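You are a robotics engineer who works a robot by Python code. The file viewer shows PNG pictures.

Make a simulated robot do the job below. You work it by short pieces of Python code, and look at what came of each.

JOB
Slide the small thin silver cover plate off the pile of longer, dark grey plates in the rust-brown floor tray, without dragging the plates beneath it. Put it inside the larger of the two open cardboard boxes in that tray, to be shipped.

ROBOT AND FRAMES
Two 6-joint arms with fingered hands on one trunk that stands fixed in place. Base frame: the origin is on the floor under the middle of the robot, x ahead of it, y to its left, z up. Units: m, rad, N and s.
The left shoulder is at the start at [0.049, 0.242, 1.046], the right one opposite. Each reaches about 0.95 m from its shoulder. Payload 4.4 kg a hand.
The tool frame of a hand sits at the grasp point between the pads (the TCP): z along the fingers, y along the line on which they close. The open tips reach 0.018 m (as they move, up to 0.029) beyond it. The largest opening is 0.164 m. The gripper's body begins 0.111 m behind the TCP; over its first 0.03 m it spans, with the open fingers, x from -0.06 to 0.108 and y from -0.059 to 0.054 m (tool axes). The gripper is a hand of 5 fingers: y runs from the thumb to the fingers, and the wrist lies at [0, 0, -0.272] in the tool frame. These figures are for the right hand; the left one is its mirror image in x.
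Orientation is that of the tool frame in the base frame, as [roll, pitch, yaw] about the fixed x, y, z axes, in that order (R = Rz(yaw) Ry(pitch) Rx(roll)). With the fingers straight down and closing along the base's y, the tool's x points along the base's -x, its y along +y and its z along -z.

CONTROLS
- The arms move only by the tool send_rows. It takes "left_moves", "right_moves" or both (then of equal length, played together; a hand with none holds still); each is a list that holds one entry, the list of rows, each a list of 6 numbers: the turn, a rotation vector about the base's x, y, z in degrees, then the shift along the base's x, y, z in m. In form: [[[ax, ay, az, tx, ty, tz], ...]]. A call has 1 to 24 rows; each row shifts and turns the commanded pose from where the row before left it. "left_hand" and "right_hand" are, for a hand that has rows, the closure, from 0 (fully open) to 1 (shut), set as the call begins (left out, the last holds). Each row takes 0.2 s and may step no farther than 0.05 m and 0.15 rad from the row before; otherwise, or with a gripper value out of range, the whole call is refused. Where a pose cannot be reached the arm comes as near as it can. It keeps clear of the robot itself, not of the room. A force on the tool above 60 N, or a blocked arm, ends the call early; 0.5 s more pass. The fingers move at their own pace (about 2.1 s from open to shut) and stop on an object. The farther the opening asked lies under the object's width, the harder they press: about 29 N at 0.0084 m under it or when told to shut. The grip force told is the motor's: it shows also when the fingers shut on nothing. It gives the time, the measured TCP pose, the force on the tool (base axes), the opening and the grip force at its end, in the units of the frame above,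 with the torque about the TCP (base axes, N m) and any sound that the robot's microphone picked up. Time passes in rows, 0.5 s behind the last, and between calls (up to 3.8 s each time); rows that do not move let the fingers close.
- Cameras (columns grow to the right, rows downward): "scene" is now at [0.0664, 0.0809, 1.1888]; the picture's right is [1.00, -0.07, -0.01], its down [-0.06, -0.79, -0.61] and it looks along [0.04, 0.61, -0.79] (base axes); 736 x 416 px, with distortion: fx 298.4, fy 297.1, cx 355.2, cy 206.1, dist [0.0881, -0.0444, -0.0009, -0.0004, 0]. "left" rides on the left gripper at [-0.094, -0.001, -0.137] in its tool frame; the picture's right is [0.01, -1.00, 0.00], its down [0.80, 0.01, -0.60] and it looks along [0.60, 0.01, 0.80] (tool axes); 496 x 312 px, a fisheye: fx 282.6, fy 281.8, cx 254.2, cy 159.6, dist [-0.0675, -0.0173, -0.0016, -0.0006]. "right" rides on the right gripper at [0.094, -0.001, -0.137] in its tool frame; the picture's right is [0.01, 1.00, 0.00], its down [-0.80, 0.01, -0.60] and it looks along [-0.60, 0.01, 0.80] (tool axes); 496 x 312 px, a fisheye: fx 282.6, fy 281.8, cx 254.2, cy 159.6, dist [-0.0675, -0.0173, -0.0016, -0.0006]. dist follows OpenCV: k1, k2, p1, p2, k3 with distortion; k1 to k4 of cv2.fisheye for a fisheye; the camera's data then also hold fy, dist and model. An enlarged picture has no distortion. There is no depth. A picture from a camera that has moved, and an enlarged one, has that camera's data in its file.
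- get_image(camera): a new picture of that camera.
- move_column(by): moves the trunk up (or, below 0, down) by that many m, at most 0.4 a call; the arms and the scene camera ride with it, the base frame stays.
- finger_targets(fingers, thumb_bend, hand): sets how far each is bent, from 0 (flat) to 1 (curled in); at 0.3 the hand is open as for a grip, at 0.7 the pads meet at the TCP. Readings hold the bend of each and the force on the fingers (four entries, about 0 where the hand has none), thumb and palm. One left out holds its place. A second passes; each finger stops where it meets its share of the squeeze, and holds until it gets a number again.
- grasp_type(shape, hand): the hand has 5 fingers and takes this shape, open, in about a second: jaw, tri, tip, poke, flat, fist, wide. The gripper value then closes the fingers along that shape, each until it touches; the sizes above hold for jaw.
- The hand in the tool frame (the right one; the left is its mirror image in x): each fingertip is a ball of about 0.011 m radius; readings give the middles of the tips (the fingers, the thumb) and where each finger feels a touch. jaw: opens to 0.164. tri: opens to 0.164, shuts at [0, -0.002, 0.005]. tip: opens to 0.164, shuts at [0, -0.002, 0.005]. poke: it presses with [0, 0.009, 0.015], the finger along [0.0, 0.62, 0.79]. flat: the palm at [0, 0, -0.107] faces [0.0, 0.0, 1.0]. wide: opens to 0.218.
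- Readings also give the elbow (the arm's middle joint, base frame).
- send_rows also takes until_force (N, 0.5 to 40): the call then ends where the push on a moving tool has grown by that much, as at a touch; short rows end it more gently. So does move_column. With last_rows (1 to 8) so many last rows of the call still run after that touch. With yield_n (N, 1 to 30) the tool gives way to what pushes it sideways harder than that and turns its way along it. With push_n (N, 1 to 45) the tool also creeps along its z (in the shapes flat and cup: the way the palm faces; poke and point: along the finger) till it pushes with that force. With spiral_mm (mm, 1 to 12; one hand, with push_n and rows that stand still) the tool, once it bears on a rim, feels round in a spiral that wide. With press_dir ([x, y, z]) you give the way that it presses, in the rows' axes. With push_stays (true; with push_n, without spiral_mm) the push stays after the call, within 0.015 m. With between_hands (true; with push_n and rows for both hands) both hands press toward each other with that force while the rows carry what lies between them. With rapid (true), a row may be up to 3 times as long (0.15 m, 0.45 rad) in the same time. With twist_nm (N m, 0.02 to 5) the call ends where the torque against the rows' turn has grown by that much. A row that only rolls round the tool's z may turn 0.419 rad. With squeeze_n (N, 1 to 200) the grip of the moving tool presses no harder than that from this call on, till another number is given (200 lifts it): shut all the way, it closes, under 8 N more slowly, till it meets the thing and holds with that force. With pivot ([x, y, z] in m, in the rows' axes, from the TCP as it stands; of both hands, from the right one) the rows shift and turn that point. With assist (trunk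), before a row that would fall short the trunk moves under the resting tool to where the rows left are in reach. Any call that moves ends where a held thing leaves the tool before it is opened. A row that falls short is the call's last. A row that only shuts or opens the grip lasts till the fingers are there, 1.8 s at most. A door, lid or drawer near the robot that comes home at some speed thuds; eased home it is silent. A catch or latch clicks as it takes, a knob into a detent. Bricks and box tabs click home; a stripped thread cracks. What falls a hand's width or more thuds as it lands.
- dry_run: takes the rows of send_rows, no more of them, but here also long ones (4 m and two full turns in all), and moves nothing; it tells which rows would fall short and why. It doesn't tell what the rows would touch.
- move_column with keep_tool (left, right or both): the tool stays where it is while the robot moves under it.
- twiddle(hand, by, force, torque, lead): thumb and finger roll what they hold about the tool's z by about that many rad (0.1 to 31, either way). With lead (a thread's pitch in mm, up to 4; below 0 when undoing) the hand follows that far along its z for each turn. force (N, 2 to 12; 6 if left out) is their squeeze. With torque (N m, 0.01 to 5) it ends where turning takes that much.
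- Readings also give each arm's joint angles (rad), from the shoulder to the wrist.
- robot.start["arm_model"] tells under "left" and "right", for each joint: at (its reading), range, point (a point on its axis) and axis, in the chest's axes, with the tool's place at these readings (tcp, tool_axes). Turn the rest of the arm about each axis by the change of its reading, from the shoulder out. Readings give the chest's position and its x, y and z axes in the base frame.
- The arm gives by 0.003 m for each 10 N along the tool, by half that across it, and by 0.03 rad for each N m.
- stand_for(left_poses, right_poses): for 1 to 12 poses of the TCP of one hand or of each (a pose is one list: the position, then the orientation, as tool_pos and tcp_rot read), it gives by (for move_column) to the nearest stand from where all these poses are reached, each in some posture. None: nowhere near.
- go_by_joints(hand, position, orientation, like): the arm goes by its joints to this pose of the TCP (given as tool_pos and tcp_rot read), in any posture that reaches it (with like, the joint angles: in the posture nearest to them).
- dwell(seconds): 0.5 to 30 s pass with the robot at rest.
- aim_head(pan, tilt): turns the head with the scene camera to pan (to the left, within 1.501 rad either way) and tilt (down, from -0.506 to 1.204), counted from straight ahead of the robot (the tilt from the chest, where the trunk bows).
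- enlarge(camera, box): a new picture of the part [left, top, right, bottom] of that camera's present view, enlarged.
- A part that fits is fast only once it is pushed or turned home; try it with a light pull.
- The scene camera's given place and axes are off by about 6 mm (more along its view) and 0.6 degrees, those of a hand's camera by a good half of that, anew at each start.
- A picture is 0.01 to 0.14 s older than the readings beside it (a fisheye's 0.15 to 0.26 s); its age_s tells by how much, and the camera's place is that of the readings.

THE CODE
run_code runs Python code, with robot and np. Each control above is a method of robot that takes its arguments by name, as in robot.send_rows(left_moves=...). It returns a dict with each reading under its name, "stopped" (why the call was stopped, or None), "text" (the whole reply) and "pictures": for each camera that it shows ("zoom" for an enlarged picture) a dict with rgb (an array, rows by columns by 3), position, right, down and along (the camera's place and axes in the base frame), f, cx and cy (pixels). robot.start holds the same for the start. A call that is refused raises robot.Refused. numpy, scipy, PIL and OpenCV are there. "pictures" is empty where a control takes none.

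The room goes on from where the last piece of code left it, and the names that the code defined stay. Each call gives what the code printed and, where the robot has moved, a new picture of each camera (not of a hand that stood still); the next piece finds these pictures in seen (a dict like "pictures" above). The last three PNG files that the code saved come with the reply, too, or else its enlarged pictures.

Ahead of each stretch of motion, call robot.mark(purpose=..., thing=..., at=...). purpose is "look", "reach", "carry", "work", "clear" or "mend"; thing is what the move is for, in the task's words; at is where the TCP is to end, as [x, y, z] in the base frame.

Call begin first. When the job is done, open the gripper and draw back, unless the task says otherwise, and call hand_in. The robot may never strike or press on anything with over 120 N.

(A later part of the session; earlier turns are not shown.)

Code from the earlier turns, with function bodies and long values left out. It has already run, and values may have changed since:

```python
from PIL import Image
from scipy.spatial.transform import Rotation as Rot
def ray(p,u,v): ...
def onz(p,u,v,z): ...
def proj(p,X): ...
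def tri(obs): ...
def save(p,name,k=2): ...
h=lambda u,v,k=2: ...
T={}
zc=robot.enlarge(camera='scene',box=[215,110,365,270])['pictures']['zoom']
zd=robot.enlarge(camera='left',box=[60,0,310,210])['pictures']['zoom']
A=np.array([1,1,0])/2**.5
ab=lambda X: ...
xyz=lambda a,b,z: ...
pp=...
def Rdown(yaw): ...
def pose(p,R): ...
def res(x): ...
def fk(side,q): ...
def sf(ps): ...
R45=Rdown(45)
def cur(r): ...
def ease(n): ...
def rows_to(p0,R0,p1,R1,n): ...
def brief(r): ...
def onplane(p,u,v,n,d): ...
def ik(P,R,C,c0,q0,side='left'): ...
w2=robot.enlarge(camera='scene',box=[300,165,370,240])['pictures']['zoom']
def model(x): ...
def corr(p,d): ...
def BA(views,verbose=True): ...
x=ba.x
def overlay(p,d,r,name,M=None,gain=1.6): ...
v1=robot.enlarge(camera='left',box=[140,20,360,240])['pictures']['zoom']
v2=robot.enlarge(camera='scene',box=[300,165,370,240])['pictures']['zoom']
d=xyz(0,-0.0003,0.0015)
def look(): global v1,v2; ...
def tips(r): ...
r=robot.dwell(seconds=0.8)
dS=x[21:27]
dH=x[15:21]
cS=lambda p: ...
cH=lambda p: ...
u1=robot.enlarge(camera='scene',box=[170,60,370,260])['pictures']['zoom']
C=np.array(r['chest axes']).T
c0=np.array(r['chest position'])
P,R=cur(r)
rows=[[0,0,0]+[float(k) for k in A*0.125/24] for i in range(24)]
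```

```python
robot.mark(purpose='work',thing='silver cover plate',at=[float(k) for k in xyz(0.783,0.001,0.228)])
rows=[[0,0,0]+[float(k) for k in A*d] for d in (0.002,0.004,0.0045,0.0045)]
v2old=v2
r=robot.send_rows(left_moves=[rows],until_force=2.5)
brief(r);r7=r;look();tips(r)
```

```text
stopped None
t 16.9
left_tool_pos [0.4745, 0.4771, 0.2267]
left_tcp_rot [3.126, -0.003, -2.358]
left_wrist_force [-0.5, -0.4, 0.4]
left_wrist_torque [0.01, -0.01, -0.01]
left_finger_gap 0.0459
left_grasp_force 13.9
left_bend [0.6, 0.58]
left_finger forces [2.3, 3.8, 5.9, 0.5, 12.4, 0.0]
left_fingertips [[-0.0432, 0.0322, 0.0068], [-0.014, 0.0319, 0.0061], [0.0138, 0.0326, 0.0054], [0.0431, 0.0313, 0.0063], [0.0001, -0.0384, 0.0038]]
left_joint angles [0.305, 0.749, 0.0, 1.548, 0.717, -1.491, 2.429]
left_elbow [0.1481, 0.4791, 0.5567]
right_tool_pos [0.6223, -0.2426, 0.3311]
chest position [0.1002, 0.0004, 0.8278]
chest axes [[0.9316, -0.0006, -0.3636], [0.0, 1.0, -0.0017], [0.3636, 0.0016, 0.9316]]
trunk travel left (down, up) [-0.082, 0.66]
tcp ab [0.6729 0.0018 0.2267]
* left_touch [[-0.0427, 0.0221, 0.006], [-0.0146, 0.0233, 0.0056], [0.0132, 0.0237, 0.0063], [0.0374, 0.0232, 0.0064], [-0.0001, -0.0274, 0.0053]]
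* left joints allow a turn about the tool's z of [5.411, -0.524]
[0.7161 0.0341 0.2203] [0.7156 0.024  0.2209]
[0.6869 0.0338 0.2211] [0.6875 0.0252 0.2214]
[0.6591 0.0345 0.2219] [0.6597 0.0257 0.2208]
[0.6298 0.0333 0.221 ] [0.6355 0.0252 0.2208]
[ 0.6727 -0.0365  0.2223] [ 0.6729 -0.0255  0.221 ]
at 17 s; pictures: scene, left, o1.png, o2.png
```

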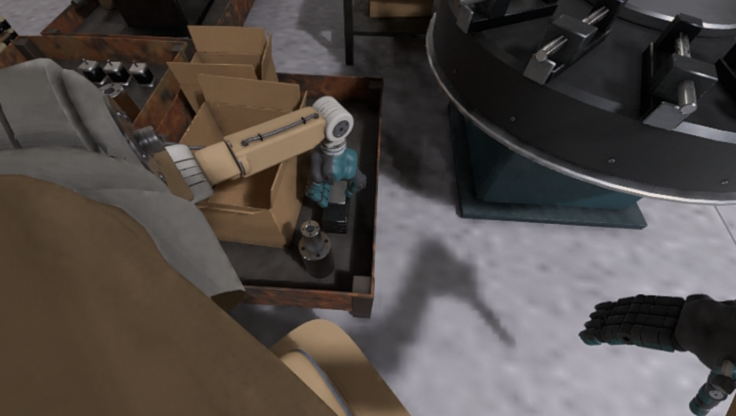

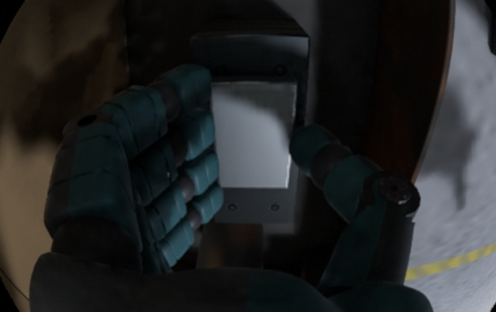

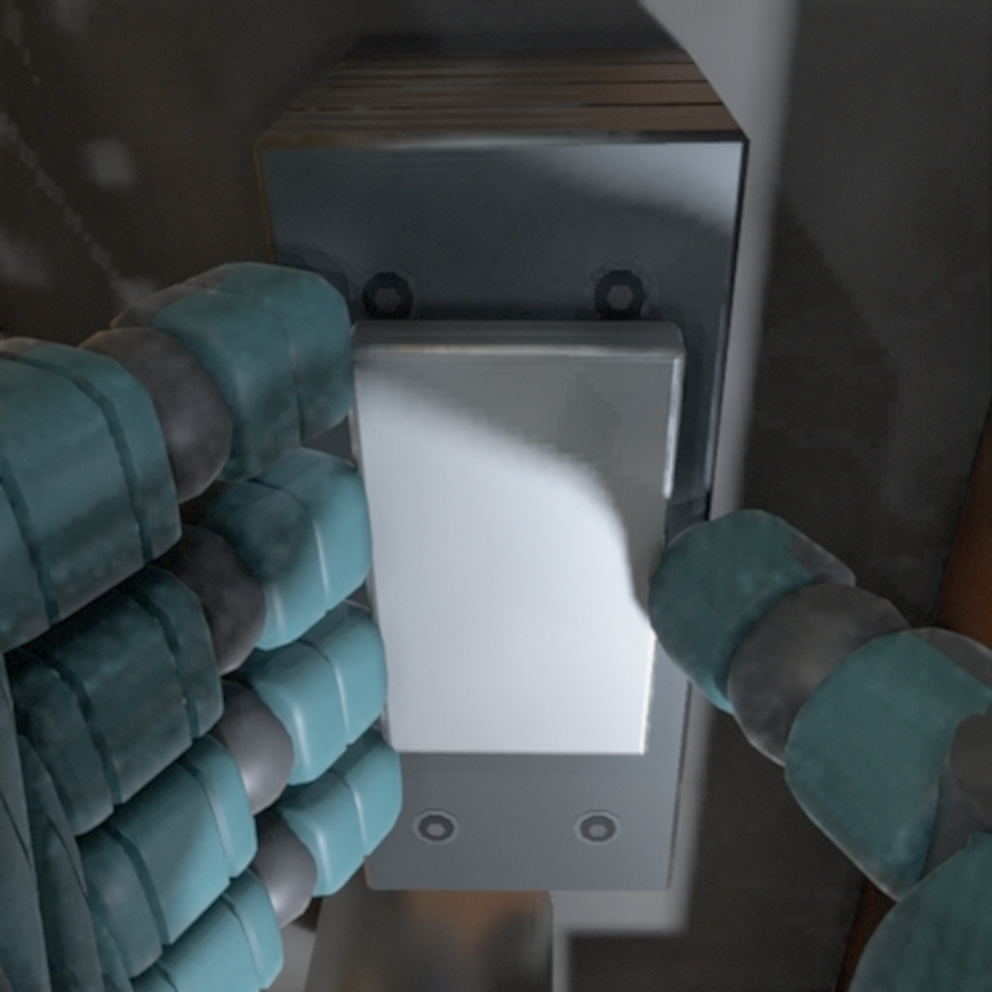

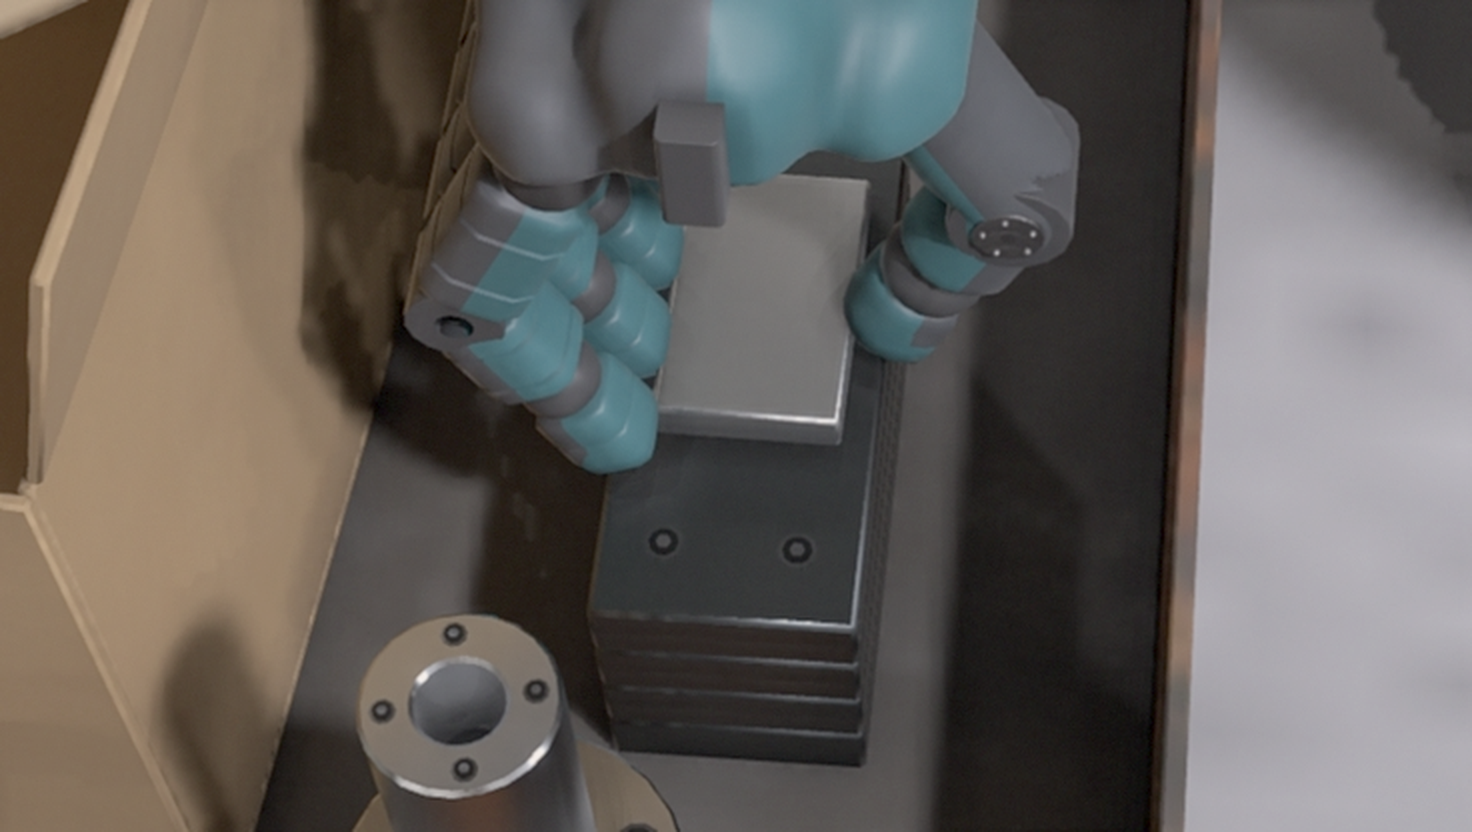

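```python
ds=[0.003,0.004]+[0.00485]*20+[0.004,0.002];print(sum(ds))
rows=[[0,0,0]+[float(k) for k in A*d] for d in ds]
r=robot.send_rows(left_moves=[rows],until_force=2.8)
brief(r);r8=r;tips(r)
v1=robot.enlarge(camera='left',box=[140,20,360,240])['pictures']['zoom']
v2=robot.enlarge(camera='scene',box=[290,130,390,240])['pictures']['zoom']
for p,n in ((v1,'o1.png'),(v2,'o2.png')):
    im=Image.fromarray((255*(p['rgb']/255)**(1/1.5)).astype(np.uint8));im.resize((im.width*2,im.height*2),Image.LANCZOS).save(n)
```

```text
0.11
stopped None
t 22.0
left_tool_pos [0.5508, 0.553, 0.2266]
left_tcp_rot [3.126, -0.003, -2.358]
left_wrist_force [-0.7, -0.1, 0.2]
left_wrist_torque [-0.02, 0.03, 0.02]
left_finger_gap 0.0459
left_grasp_force 14.0
left_bend [0.6, 0.58]
left_finger forces [2.3, 3.7, 5.9, 0.5, 12.0, 0.0]
left_fingertips [[-0.0432, 0.0322, 0.0068], [-0.014, 0.0319, 0.0061], [0.0138, 0.0326, 0.0054], [0.0431, 0.0313, 0.0063], [-0.0001, -0.0387, 0.0022]]
left_joint angles [0.578, 0.792, 0.0, 1.086, 0.759, -1.414, 2.183]
left_elbow [0.2399, 0.4726, 0.5826]
right_tool_pos [0.6224, -0.2425, 0.3311]
chest position [0.1004, 0.0013, 0.828]
chest axes [[0.9312, -0.0008, -0.3644], [0.0, 1.0, -0.0022], [0.3644, 0.002, 0.9312]]
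trunk travel left (down, up) [-0.082, 0.66]
tcp ab [0.7805 0.0016 0.2266]
* left_touch [[-0.0427, 0.0219, 0.0059], [-0.0141, 0.0224, 0.0056], [0.0136, 0.0225, 0.0061], [0.0373, 0.0232, 0.0062], [-0.0005, -0.0274, 0.005]]
* left joints allow a turn about the tool's z of [5.061, -0.698]
[0.8237 0.0338 0.2202] [0.8232 0.0235 0.2209]
[0.7945 0.0335 0.221 ] [0.7946 0.024  0.2213]
[0.7667 0.0343 0.2218] [0.7669 0.0242 0.2209]
[0.7374 0.033  0.2209] [0.7432 0.0249 0.2209]
[ 0.7805 -0.0371  0.2238] [ 0.7809 -0.0258  0.2212]
at 22 s; pictures: scene, left, o1.png, o2.png
```

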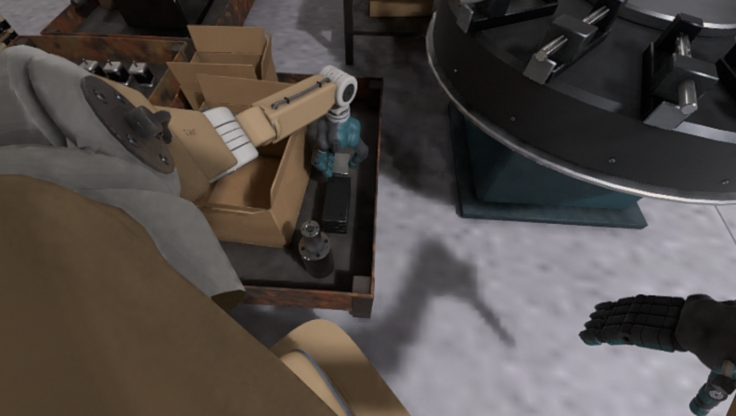

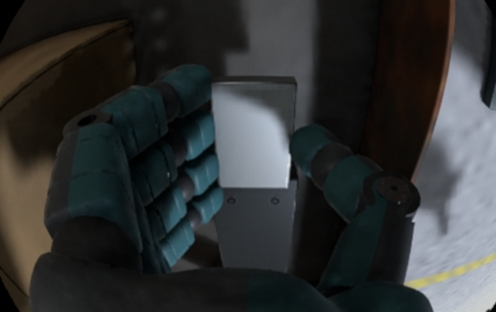

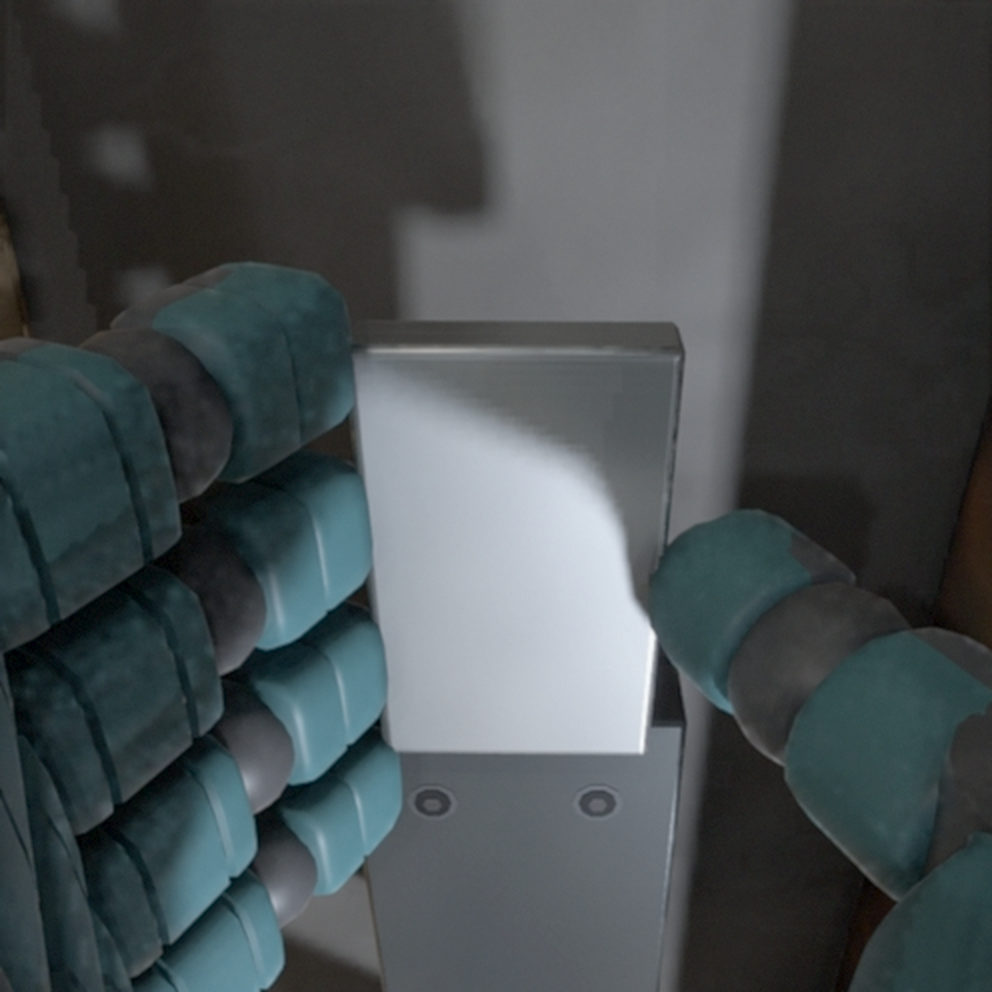

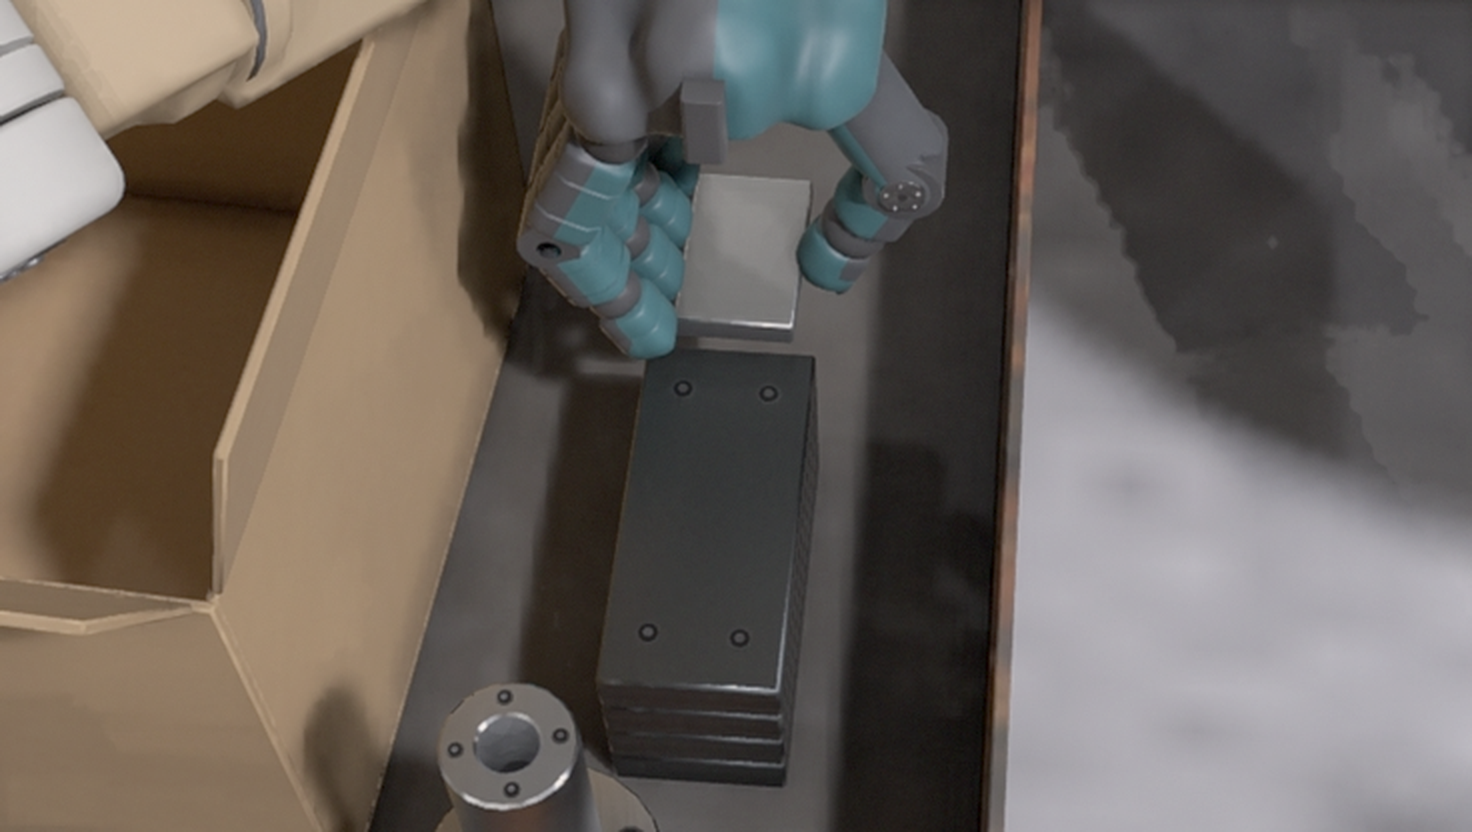

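```python
C=np.array(r['chest axes']).T;c0=np.array(r['chest position']);P,R=cur(r)
qn=r['left_joint angles']
for pt in [(0.70,0.265,0.148),(0.66,0.265,0.148),(0.70,0.265,0.25),(0.70,0.265,0.35),(0.70,0.265,0.40),(0.74,0.265,0.40),(0.74,0.23,0.45),(0.74,0.2,0.47),(0.74,0.1,0.48),(0.76,0.0,0.47)]:
    for tilt in (0,12,24):
        Rt_=Rot.from_rotvec(A*np.radians(tilt))*R45
        q,e,pts=ik(xyz(*pt),Rt_,C,c0,qn);print(pt,tilt,np.round(q,2),round(e,3),'elbow',np.round(ab(pts[3]),3),'wrist',np.round(ab(pts[5]),3))
```

```text
(0.7, 0.265, 0.148) 0 [ 0.09  0.93  0.    0.99  1.17 -0.99  1.83] 0.0 elbow [0.436 0.305 0.61 ] wrist [0.7   0.265 0.42 ]
(0.7, 0.265, 0.148) 12 [ 0.14  0.88  0.    1.06  0.82 -1.13  2.06] 0.0 elbow [0.436 0.286 0.593] wrist [0.7   0.208 0.414]
(0.7, 0.265, 0.148) 24 [ 0.24  0.79  0.    1.04  0.51 -1.29  2.17] 0.0 elbow [0.438 0.252 0.568] wrist [0.7   0.154 0.396]
(0.66, 0.265, 0.148) 0 [-0.04  0.93  0.    1.17  1.13 -0.95  1.95] 0.0 elbow [0.409 0.334 0.619] wrist [0.66  0.265 0.42 ]
(0.66, 0.265, 0.148) 12 [ 0.03  0.87  0.    1.23  0.79 -1.13  2.16] 0.0 elbow [0.41  0.313 0.598] wrist [0.66  0.208 0.414]
(0.66, 0.265, 0.148) 24 [ 0.13  0.78  0.    1.21  0.5  -1.32  2.25] 0.0 elbow [0.41  0.279 0.568] wrist [0.66  0.154 0.396]
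(0.7, 0.265, 0.25) 0 [-0.16  1.2   0.    1.34  1.36 -0.99  2.05] 0.0 elbow [0.447 0.362 0.706] wrist [0.7   0.265 0.522]
(0.7, 0.265, 0.25) 12 [-0.06  1.13  0.    1.41  1.03 -1.21  2.25] 0.0 elbow [0.45  0.345 0.677] wrist [0.7   0.208 0.516]
(0.7, 0.265, 0.25) 24 [ 0.07  1.02  0.    1.41  0.73 -1.46  2.31] 0.0 elbow [0.449 0.316 0.634] wrist [0.7   0.154 0.498]
(0.7, 0.265, 0.35) 0 [-0.57  1.7   0.    1.55  1.88 -0.68  2.06] 0.0 elbow [0.498 0.34  0.869] wrist [0.7   0.265 0.622]
(0.7, 0.265, 0.35) 12 [-1.06  2.29  0.    1.57  2.46 -0.33  1.99] 0.0 elbow [0.575 0.179 0.918] wrist [0.7   0.208 0.616]
(0.7, 0.265, 0.35) 24 [-0.11  1.35  0.    1.64  1.05 -1.44  2.48] 0.0 elbow [0.482 0.349 0.748] wrist [0.7   0.154 0.598]
(0.7, 0.265, 0.4) 0 [-0.71  1.93  0.    1.44  2.36 -0.77  1.78] 0.154 elbow [0.531 0.286 0.914] wrist [0.741 0.26  0.664]
(0.7, 0.265, 0.4) 12 [-0.59  1.93  0.    1.62  1.81 -0.83  2.34] 0.081 elbow [0.532 0.284 0.916] wrist [0.718 0.196 0.66 ]
(0.7, 0.265, 0.4) 24 [-0.28  1.65  0.    1.72  1.31 -1.27  2.57] 0.0 elbow [0.508 0.334 0.844] wrist [0.7   0.154 0.648]
(0.74, 0.265, 0.4) 0 [-0.7   1.93  0.    1.41  2.37 -0.69  1.77] 0.035 elbow [0.531 0.286 0.914] wrist [0.749 0.264 0.671]
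(0.74, 0.265, 0.4) 12 [-0.78  2.1   0.    1.51  2.14 -0.62  2.11] 0.0 elbow [0.552 0.237 0.933] wrist [0.74  0.208 0.666]
(0.74, 0.265, 0.4) 24 [-0.08  1.49  0.    1.57  1.2  -1.44  2.42] 0.0 elbow [0.505 0.335 0.789] wrist [0.74  0.154 0.648]
(0.74, 0.23, 0.45) 0 [-0.5   1.93  0.    1.37  2.24 -0.99  1.9 ] 0.161 elbow [0.534 0.281 0.918] wrist [0.784 0.219 0.715]
(0.74, 0.23, 0.45) 12 [-0.4   1.93  0.    1.54  1.84 -1.04  2.29] 0.079 elbow [0.534 0.28  0.919] wrist [0.758 0.161 0.711]
(0.74, 0.23, 0.45) 24 [-0.08  1.65  0.    1.65  1.35 -1.45  2.5 ] 0.0 elbow [0.521 0.319 0.839] wrist [0.74  0.119 0.698]
(0.74, 0.2, 0.47) 0 [-0.38  1.93  0.    1.42  2.14 -1.08  2.03] 0.179 elbow [0.535 0.279 0.92 ] wrist [0.787 0.182 0.734]
(0.74, 0.2, 0.47) 12 [-0.3   1.93  0.    1.59  1.8  -1.13  2.36] 0.079 elbow [0.535 0.278 0.922] wrist [0.757 0.13  0.731]
(0.74, 0.2, 0.47) 24 [ 0.03  1.62  0.    1.68  1.32 -1.57  2.52] 0.0 elbow [0.527 0.313 0.827] wrist [0.74  0.089 0.718]
(0.74, 0.1, 0.48) 0 [-0.2   1.93  0.    1.66  1.91 -1.01  2.38] 0.032 elbow [0.536 0.276 0.924] wrist [0.747 0.094 0.751]
(0.74, 0.1, 0.48) 12 [ 0.24  1.5   0.    1.71  1.36 -1.62  2.57] 0.0 elbow [0.537 0.298 0.789] wrist [0.74  0.043 0.746]
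(0.74, 0.1, 0.48) 24 [ 0.47  1.23  0.    1.68  0.98 -2.04  2.52] 0.0 elbow [0.545 0.251 0.7  ] wrist [ 0.74  -0.011  0.728]
(0.76, 0.0, 0.47) 0 [ 0.49  1.27  0.    1.61  1.25 -1.69  2.53] 0.0 elbow [0.55  0.251 0.714] wrist [0.76  0.    0.742]
(0.76, 0.0, 0.47) 12 [ 0.66  1.07  0.    1.56  0.93 -2.01  2.49] 0.0 elbow [0.557 0.191 0.665] wrist [ 0.76  -0.057  0.736]
(0.76, 0.0, 0.47) 24 [ 0.79  0.9   0.    1.48  0.57 -2.22  2.36] 0.0 elbow [0.554 0.13  0.632] wrist [ 0.76  -0.111  0.718]
at 22 s; pictures: none, as the robot has not moved
```

```python
for zz in (0.47,0.49):
    print(zz,sf([pose(xyz(0.78,-0.01,zz),R45),pose(xyz(0.74,0.12,zz),R45),pose(xyz(0.71,0.26,zz),R45)]))
for dz,bow,cx in [(0.12,7.2,0.038),(0.12,13.6,0.066),(0.17,7.2,0.038),(0.17,10.4,0.052),(0.22,7.2,0.038)]:
    Cb=Rot.from_euler('y',bow,degrees=True).as_matrix();cc=np.array([cx,0,0.828+dz])
    for pt in [(0.78,-0.01,0.227+dz),(0.77,-0.005,0.47),(0.74,0.12,0.48),(0.71,0.26,0.47),(0.70,0.265,0.38),(0.70,0.265,0.16+dz)]:
        q,e,pts=ik(xyz(*pt),R45,Cb,cc,qn);print(dz,bow,np.round(pt,3),np.round(q,2),round(e,3))
```

```text
0.47 0.1
0.49 0.1
0.12 7.2 [ 0.78  -0.01   0.347] [ 0.69  0.64  0.    0.59  0.6  -1.3   2.  ] 0.0
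0.12 7.2 [ 0.77  -0.005  0.47 ] [ 0.55  0.79  0.    1.13  0.74 -1.65  2.21] 0.0
0.12 7.2 [0.74 0.12 0.48] [ 0.2   1.05  0.    1.37  1.05 -1.55  2.24] 0.0
0.12 7.2 [0.71 0.26 0.47] [-0.2   1.31  0.    1.39  1.39 -1.23  2.11] 0.0
0.12 7.2 [0.7   0.265 0.38 ] [-0.1   1.07  0.    1.23  1.17 -1.21  2.  ] 0.0
0.12 7.2 [0.7   0.265 0.28 ] [ 0.09  0.86  0.    0.84  1.02 -1.1   1.78] 0.0
0.12 13.6 [ 0.78  -0.01   0.347] [ 0.64  0.69  0.    0.83  0.67 -1.37  2.08] 0.0
0.12 13.6 [ 0.77  -0.005  0.47 ] [ 0.53  0.87  0.    1.26  0.83 -1.65  2.28] 0.0
0.12 13.6 [0.74 0.12 0.48] [ 0.16  1.17  0.    1.46  1.17 -1.45  2.3 ] 0.0
0.12 13.6 [0.71 0.26 0.47] [-0.29  1.44  0.    1.45  1.54 -1.06  2.13] 0.0
0.12 13.6 [0.7   0.265 0.38 ] [-0.13  1.14  0.    1.29  1.27 -1.12  2.03] 0.0
0.12 13.6 [0.7   0.265 0.28 ] [ 0.08  0.9   0.    0.94  1.09 -1.06  1.82] 0.0
0.17 7.2 [ 0.78  -0.01   0.397] [ 0.69  0.64  0.    0.59  0.6  -1.3   2.  ] 0.0
0.17 7.2 [ 0.77  -0.005  0.47 ] [ 0.56  0.72  0.    1.    0.68 -1.54  2.15] 0.0
0.17 7.2 [0.74 0.12 0.48] [ 0.22  0.95  0.    1.27  0.95 -1.49  2.17] 0.0
0.17 7.2 [0.71 0.26 0.47] [-0.12  1.16  0.    1.29  1.25 -1.24  2.05] 0.0
0.17 7.2 [0.7   0.265 0.38 ] [-0.01  0.96  0.    1.06  1.08 -1.17  1.91] 0.0
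0.17 7.2 [0.7   0.265 0.33 ] [ 0.09  0.86  0.    0.84  1.02 -1.1   1.78] 0.0
0.17 10.4 [ 0.78  -0.01   0.397] [ 0.66  0.66  0.    0.72  0.63 -1.34  2.04] 0.0
0.17 10.4 [ 0.77  -0.005  0.47 ] [ 0.55  0.76  0.    1.08  0.72 -1.55  2.18] 0.0
0.17 10.4 [0.74 0.12 0.48] [ 0.21  1.    0.    1.32  1.   -1.46  2.2 ] 0.0
0.17 10.4 [0.71 0.26 0.47] [-0.14  1.21  0.    1.33  1.3  -1.19  2.06] 0.0
0.17 10.4 [0.7   0.265 0.38 ] [-0.02  0.98  0.    1.1   1.12 -1.14  1.92] 0.0
0.17 10.4 [0.7   0.265 0.33 ] [ 0.08  0.88  0.    0.89  1.05 -1.08  1.8 ] 0.0
0.22 7.2 [ 0.78  -0.01   0.447] [ 0.69  0.64  0.    0.59  0.6  -1.3   2.  ] 0.0
0.22 7.2 [ 0.77  -0.005  0.47 ] [ 0.59  0.67  0.    0.82  0.63 -1.41  2.08] 0.0
0.22 7.2 [0.74 0.12 0.48] [ 0.26  0.86  0.    1.13  0.87 -1.41  2.1 ] 0.0
0.22 7.2 [0.71 0.26 0.47] [-0.04  1.04  0.    1.16  1.14 -1.22  1.97] 0.0
0.22 7.2 [0.7   0.265 0.38 ] [ 0.09  0.86  0.    0.84  1.02 -1.1   1.78] 0.0
0.22 7.2 [0.7   0.265 0.38 ] [ 0.09  0.86  0.    0.84  1.02 -1.1   1.78] 0.0
at 22 s; pictures: scene
```

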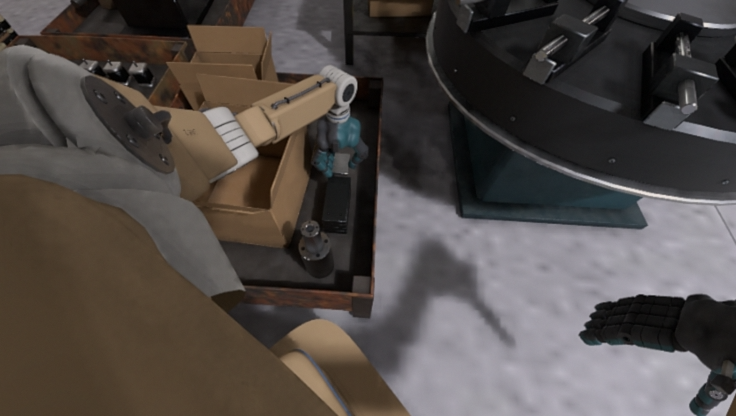

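```python
robot.mark(purpose='carry',thing='silver cover plate',at=[float(k) for k in xyz(0.695,0.267,0.147)])
r=robot.move_column(by=0.13)
brief(r);r9=r
from scipy.interpolate import CubicSpline
def path_rows(p0,way,n,R0=None,R1=None):
    W=np.array([p0]+[xyz(*w) for w in way]);sl=np.r_[0,np.cumsum(np.linalg.norm(np.diff(W,axis=0),axis=1))]
    cs=CubicSpline(sl/sl[-1],W,bc_type='natural');t=np.linspace(0,1,400);Q=cs(t);L=np.r_[0,np.cumsum(np.linalg.norm(np.diff(Q,axis=0),axis=1))]
    e=ease(n);pts=cs(np.interp(e*L[-1],L,t))
    rv=np.zeros(3) if R0 is None else (R1*R0.inv()).as_rotvec(degrees=True)
    return [[float(k) for k in np.r_[rv*de,d]] for de,d in zip(np.diff(e),np.diff(pts,axis=0))],pts
P,R=cur(r)
rows,pts=path_rows(P,[(0.772,0.002,0.43),(0.76,0.035,0.475),(0.735,0.12,0.49),(0.71,0.215,0.465),(0.697,0.26,0.40),(0.695,0.267,0.315)],17)
print(np.array([ab(k) for k in pts]));print(max(np.linalg.norm(k[3:]) for k in rows))
print(robot.dry_run(left_moves=[rows])['text'])
```

```text
stopped None
t 24.2
left_tool_pos [0.5525, 0.5533, 0.3554]
left_tcp_rot [3.122, 0.0, -2.358]
left_wrist_force [0.7, 0.5, -1.6]
left_wrist_torque [-0.01, 0.0, 0.02]
left_finger_gap 0.0459
left_grasp_force 14.4
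left_bend [0.6, 0.58]
left_finger forces [2.1, 3.6, 6.0, 0.5, 12.0, 0.1]
left_fingertips [[-0.0432, 0.0322, 0.0068], [-0.014, 0.0319, 0.0061], [0.0138, 0.0326, 0.0054], [0.0431, 0.0313, 0.0063], [-0.0001, -0.0387, 0.0022]]
left_joint angles [0.604, 0.696, 0.0, 0.855, 0.649, -1.386, 2.087]
left_elbow [0.2508, 0.4473, 0.7143]
right_tool_pos [0.6226, -0.2428, 0.4601]
chest position [0.0596, 0.0014, 0.9571]
chest axes [[0.9782, -0.0004, -0.2077], [0.0, 1.0, -0.0022], [0.2077, 0.0021, 0.9782]]
trunk travel left (down, up) [-0.212, 0.53]
tcp ab [0.7819 0.0006 0.3554]
* left_touch [[-0.0435, 0.0212, 0.0056], [-0.014, 0.0234, 0.0065], [0.0147, 0.0229, 0.0061], [0.0374, 0.0223, 0.0056], [-0.0001, -0.027, 0.0045]]
[[ 0.7819  0.0006  0.3554]
 [ 0.7801 -0.0014  0.3719]
 [ 0.7776 -0.0028  0.3925]
 [ 0.7742 -0.0012  0.4169]
 [ 0.7694  0.0076  0.4433]
 [ 0.7629  0.026   0.4678]
 [ 0.7541  0.054   0.4845]
 [ 0.7441  0.0878  0.4903]
 [ 0.7341  0.1235  0.4898]
 [ 0.7245  0.1594  0.4861]
 [ 0.7156  0.194   0.4766]
 [ 0.7077  0.2235  0.4581]
 [ 0.7015  0.2449  0.4326]
 [ 0.6975  0.2585  0.4046]
 [ 0.6955  0.2651  0.3771]
 [ 0.6949  0.2672  0.3525]
 [ 0.6949  0.2674  0.3317]
 [ 0.695   0.267   0.315 ]]
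0.037402194810523086
every row is in reach
left fingertips at the last pose, as now bent (base frame): [[0.31, 0.733, 0.311], [0.289, 0.713, 0.311], [0.27, 0.693, 0.311], [0.249, 0.672, 0.311], [0.33, 0.652, 0.313]]
at 24 s; pictures: scene, right, left
```

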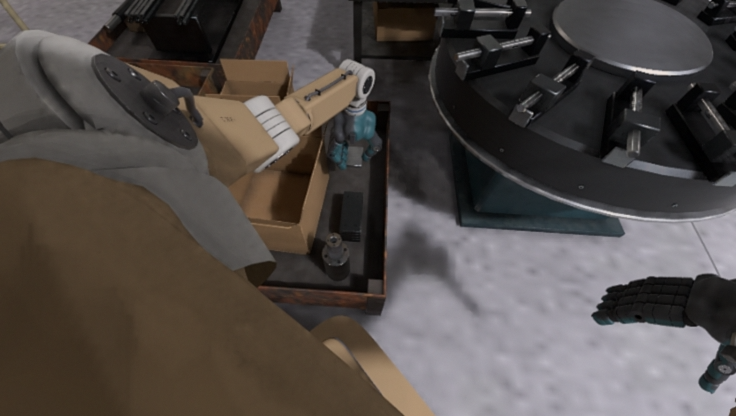

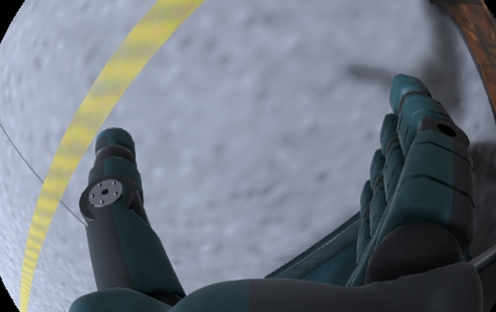

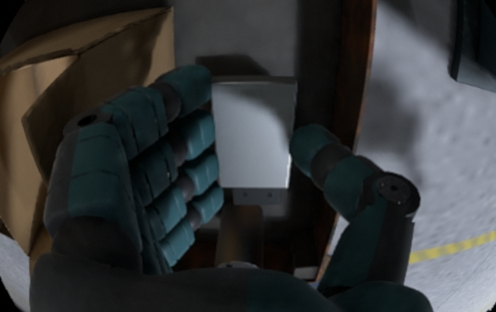

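```python
r=robot.send_rows(left_moves=[rows])
brief(r);r10=r
b1=robot.enlarge(camera='left',box=[0,0,496,312])['pictures']['zoom']
b2=robot.enlarge(camera='scene',box=[190,60,400,280])['pictures']['zoom']
save(b1,'b1.png',2);save(b2,'b2.png',2)
```

```text
stopped None
t 28.0
left_tool_pos [0.3011, 0.6782, 0.3166]
left_tcp_rot [3.125, -0.001, -2.36]
left_wrist_force [0.6, -0.9, -0.6]
left_wrist_torque [0.0, 0.01, 0.03]
left_finger_gap 0.0458
left_grasp_force 13.5
left_bend [0.6, 0.58]
left_finger forces [2.0, 3.5, 6.0, 0.5, 11.6, 0.1]
left_fingertips [[-0.0432, 0.0322, 0.0068], [-0.014, 0.0319, 0.0061], [0.0138, 0.0326, 0.0054], [0.0431, 0.0313, 0.0063], [0.0001, -0.0377, 0.0034]]
left_joint angles [-0.031, 0.96, 0.0, 1.119, 1.087, -1.105, 1.939]
left_elbow [0.0511, 0.5321, 0.7521]
right_tool_pos [0.6219, -0.2415, 0.4612]
chest position [0.0583, 0.0039, 0.9568]
chest axes [[0.9787, -0.0006, -0.2055], [0.0, 1.0, -0.003], [0.2055, 0.003, 0.9787]]
trunk travel left (down, up) [-0.212, 0.53]
tcp ab [0.6925 0.2666 0.3166]
* left_touch [[-0.0429, 0.0218, 0.0056], [-0.0139, 0.0228, 0.0066], [0.0143, 0.0237, 0.0059], [0.0359, 0.0223, 0.0064], [-0.0003, -0.0275, 0.0049]]
* left joints allow a turn about the tool's z of [4.887, -1.047]
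at 28 s; pictures: scene, left, b1.png, b2.png
```

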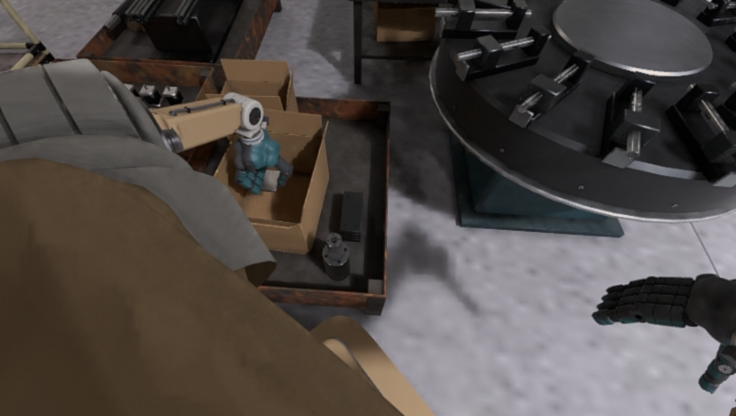

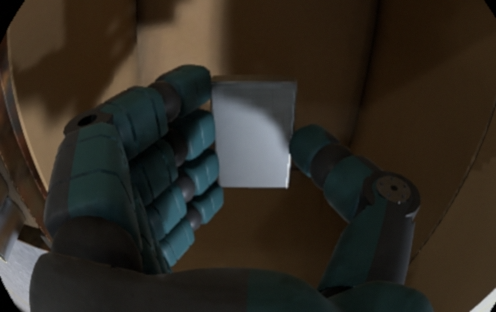

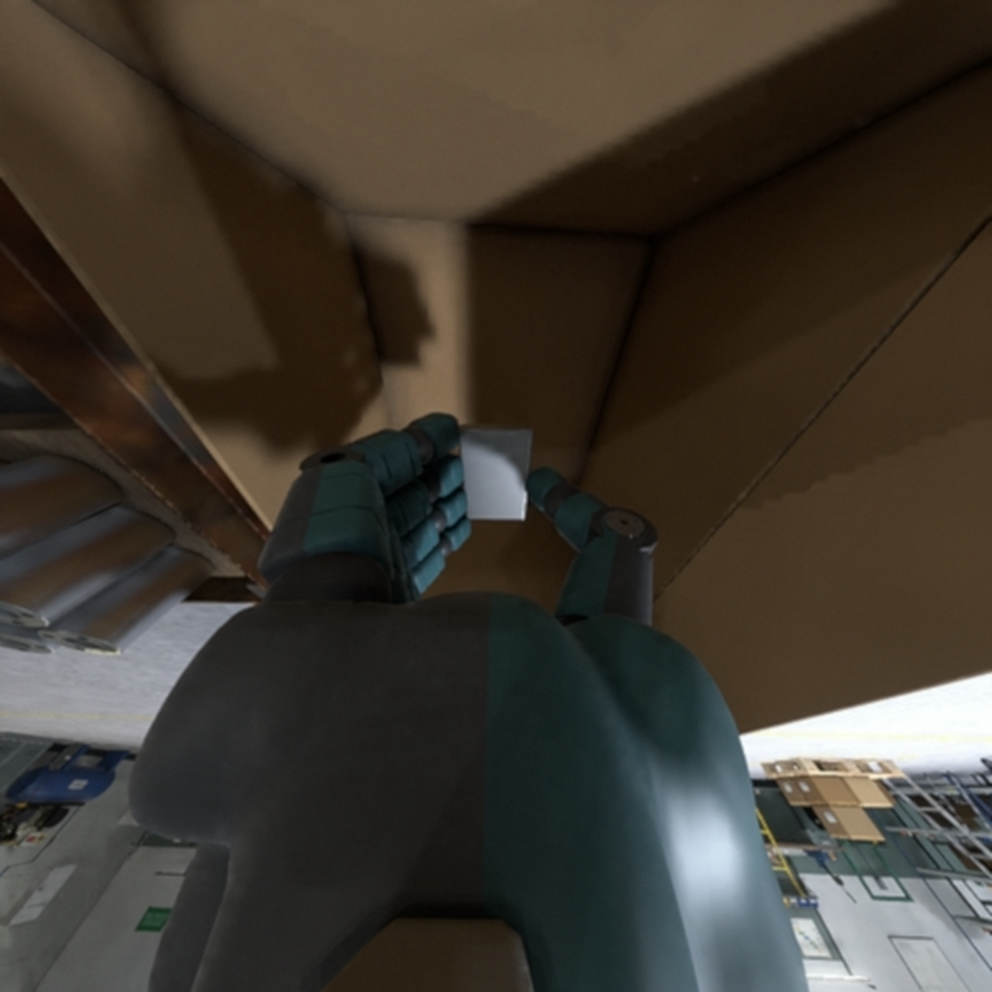

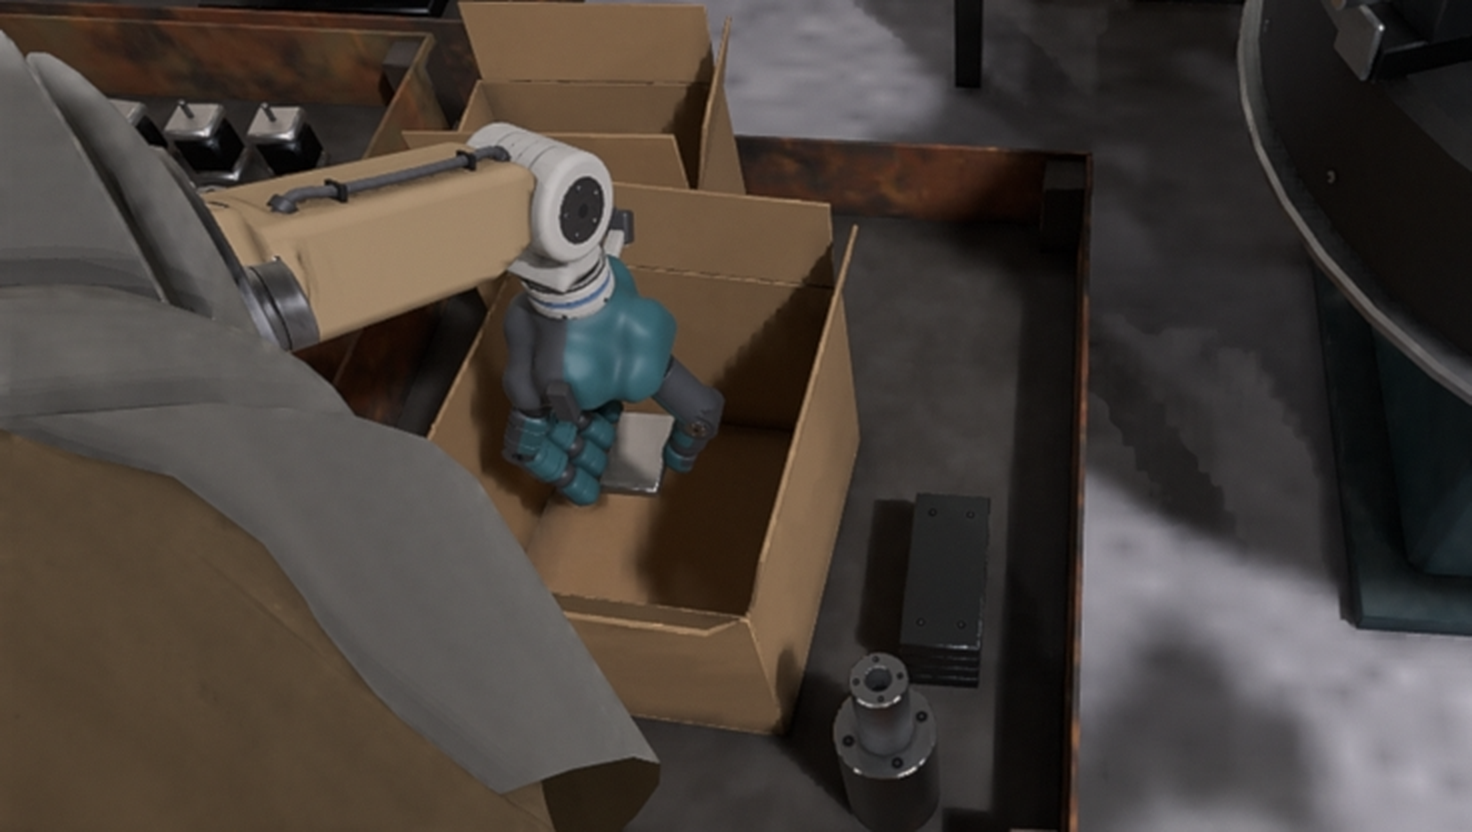

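```python
r=robot.move_column(by=-0.13)
print(r['stopped'],ab(np.array(r['left_tool_pos'])),r['left_wrist_force'],r['left_finger_gap'],r['right_tool_pos'])
if r['stopped'] is None:
    z=r['left_tool_pos'][2]
    n=int(np.ceil((z-0.160)/0.005));ds=[(z-0.160)/n]*n+[0.002]+[0.0012]*(23-n)
    rows=[[0,0,0,0,0,-float(d)] for d in ds]
    print(n,sum(ds),robot.dry_run(left_moves=[rows])['text'])
    r=robot.send_rows(left_moves=[rows],until_force=2.5)
brief(r);r11=r;tips(r)
v1=robot.enlarge(camera='left',box=[140,20,360,240])['pictures']['zoom']
im=Image.fromarray((255*(v1['rgb']/255)**(1/1.5)).astype(np.uint8));im.resize((im.width*2,im.height*2),Image.LANCZOS).save('o1.png')
```

```text
None [0.6951 0.2674 0.1872] [-0.2, -0.3, -1.2] 0.0458 [0.6205, -0.2419, 0.3327]
6 0.0496 every row is in reach
left fingertips at the last pose, as now bent (base frame): [[0.31, 0.733, 0.132], [0.289, 0.713, 0.132], [0.27, 0.693, 0.132], [0.249, 0.672, 0.132], [0.329, 0.653, 0.134]]
stopped stopped in row 13 (left hand): the force on the tool changed by as much as was asked; the commanded pose now lies on the row's line, as far along as the tool got
t 33.2
left_tool_pos [0.3016, 0.6802, 0.1545]
left_tcp_rot [3.129, 0.001, -2.359]
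left_wrist_force [0.3, 0.7, -1.4]
left_wrist_torque [0.0, -0.02, -0.02]
left_finger_gap 0.0458
left_grasp_force 13.9
left_bend [0.6, 0.58]
left_finger forces [2.0, 3.6, 6.0, 0.4, 11.6, 0.1]
left_fingertips [[-0.0432, 0.0322, 0.0068], [-0.014, 0.0319, 0.0061], [0.0138, 0.0326, 0.0054], [0.0431, 0.0313, 0.0063], [0.0001, -0.0377, 0.0034]]
left_joint angles [0.023, 0.962, 0.0, 1.093, 1.155, -0.988, 1.904]
left_elbow [0.0747, 0.5306, 0.6209]
right_tool_pos [0.6207, -0.2409, 0.3303]
chest position [0.0988, 0.0014, 0.8275]
chest axes [[0.9316, -0.0011, -0.3634], [0.0, 1.0, -0.0029], [0.3634, 0.0027, 0.9316]]
trunk travel left (down, up) [-0.081, 0.661]
tcp ab [0.6942 0.2677 0.1545]
* left_touch [[-0.0435, 0.0215, 0.0063], [-0.0137, 0.0232, 0.006], [0.0147, 0.0233, 0.0058], [0.0361, 0.023, 0.0063], [-0.0003, -0.0275, 0.0044]]
* left joints allow a turn about the tool's z of [4.887, -1.047]
* stopped in row 13 (left hand) the force on the tool changed by as much as was asked; the commanded pose now lies on the row's line, as far along as the tool got
[0.7375 0.2999 0.1481] [0.7378 0.2892 0.1485]
[0.7083 0.2996 0.1488] [0.708  0.2909 0.1488]
[0.6805 0.3004 0.1495] [0.6796 0.2911 0.149 ]
[0.6512 0.2992 0.1486] [0.6582 0.2909 0.1485]
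[0.694  0.2301 0.1506] [0.6945 0.2403 0.1498]
at 33 s; pictures: scene, right, left, o1.png
```

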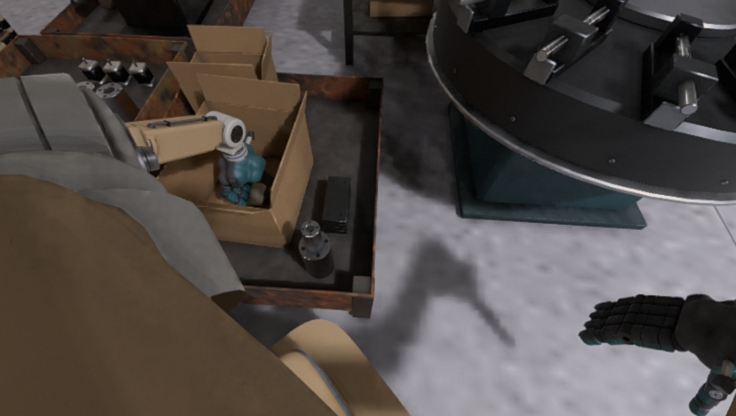

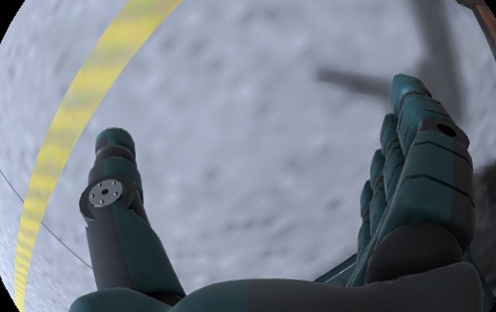

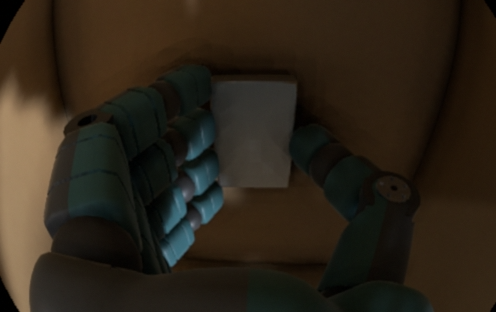

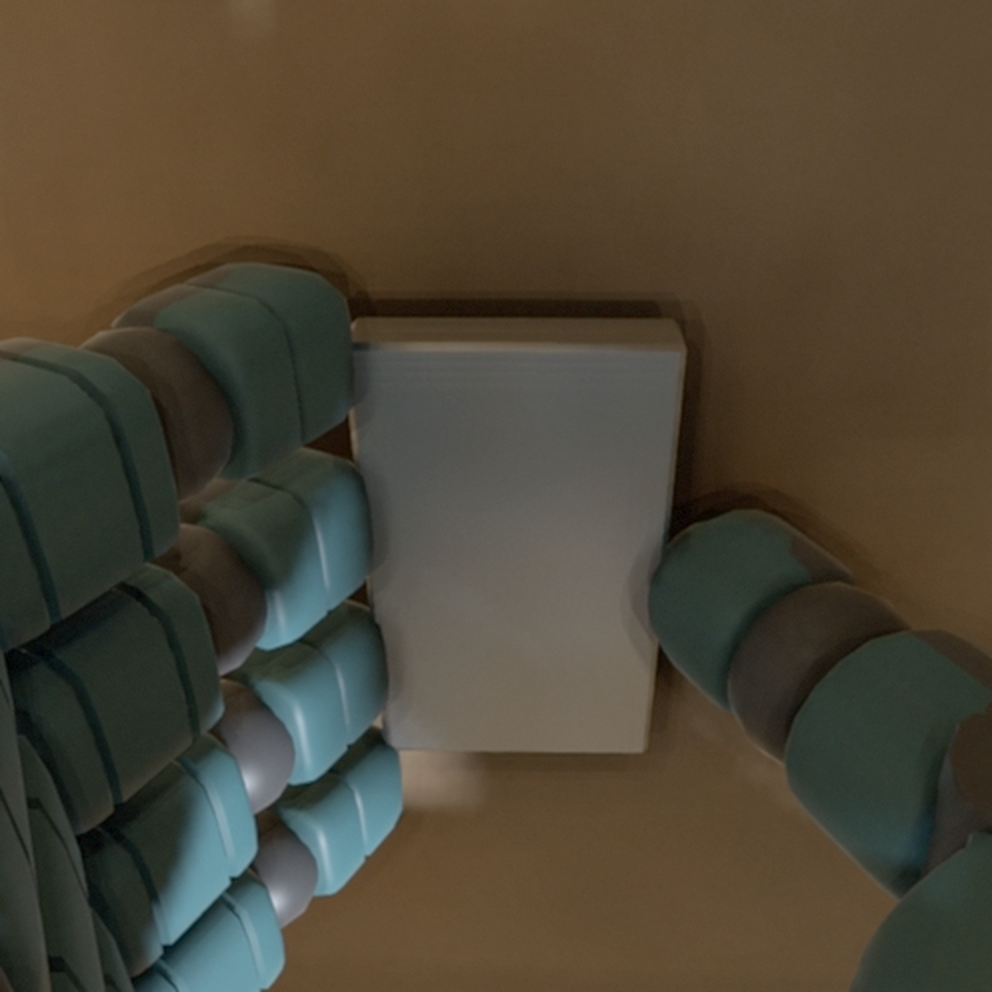

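```python
b3=robot.enlarge(camera='left',box=[0,0,496,312])['pictures']['zoom']
for p,n in ((b3,'b3.png'),(b1,'b1.png')):
    im=Image.fromarray((255*(p['rgb']/255)**(1/1.8)).astype(np.uint8));im.resize((im.width*2,im.height*2),Image.LANCZOS).save(n)
for pp_ in (b1,b3):
  for z in (0.130,0.137):
    print(z,(proj(cH(pp_),[xyz(0.868,0.402,z),xyz(0.853,0.117,z),xyz(0.523,0.139,z),xyz(0.538,0.42,z)])+.5)*2)
```

```text
0.13 [[352.5635 225.446 ]
 [652.5999 240.2939]
 [569.5407 507.6213]
 [413.7337 501.1754]]
0.137 [[348.6277 222.8419]
 [656.5295 238.1026]
 [570.4595 510.1138]
 [412.5277 503.5932]]
0.13 [[135.132   75.195 ]
 [872.5405 116.397 ]
 [601.3422 588.7891]
 [374.9703 580.7823]]
0.137 [[110.2272  58.2714]
 [896.9939 102.7451]
 [603.3291 594.0362]
 [372.4486 585.9237]]
at 33 s; pictures: b3.png, b1.png
```

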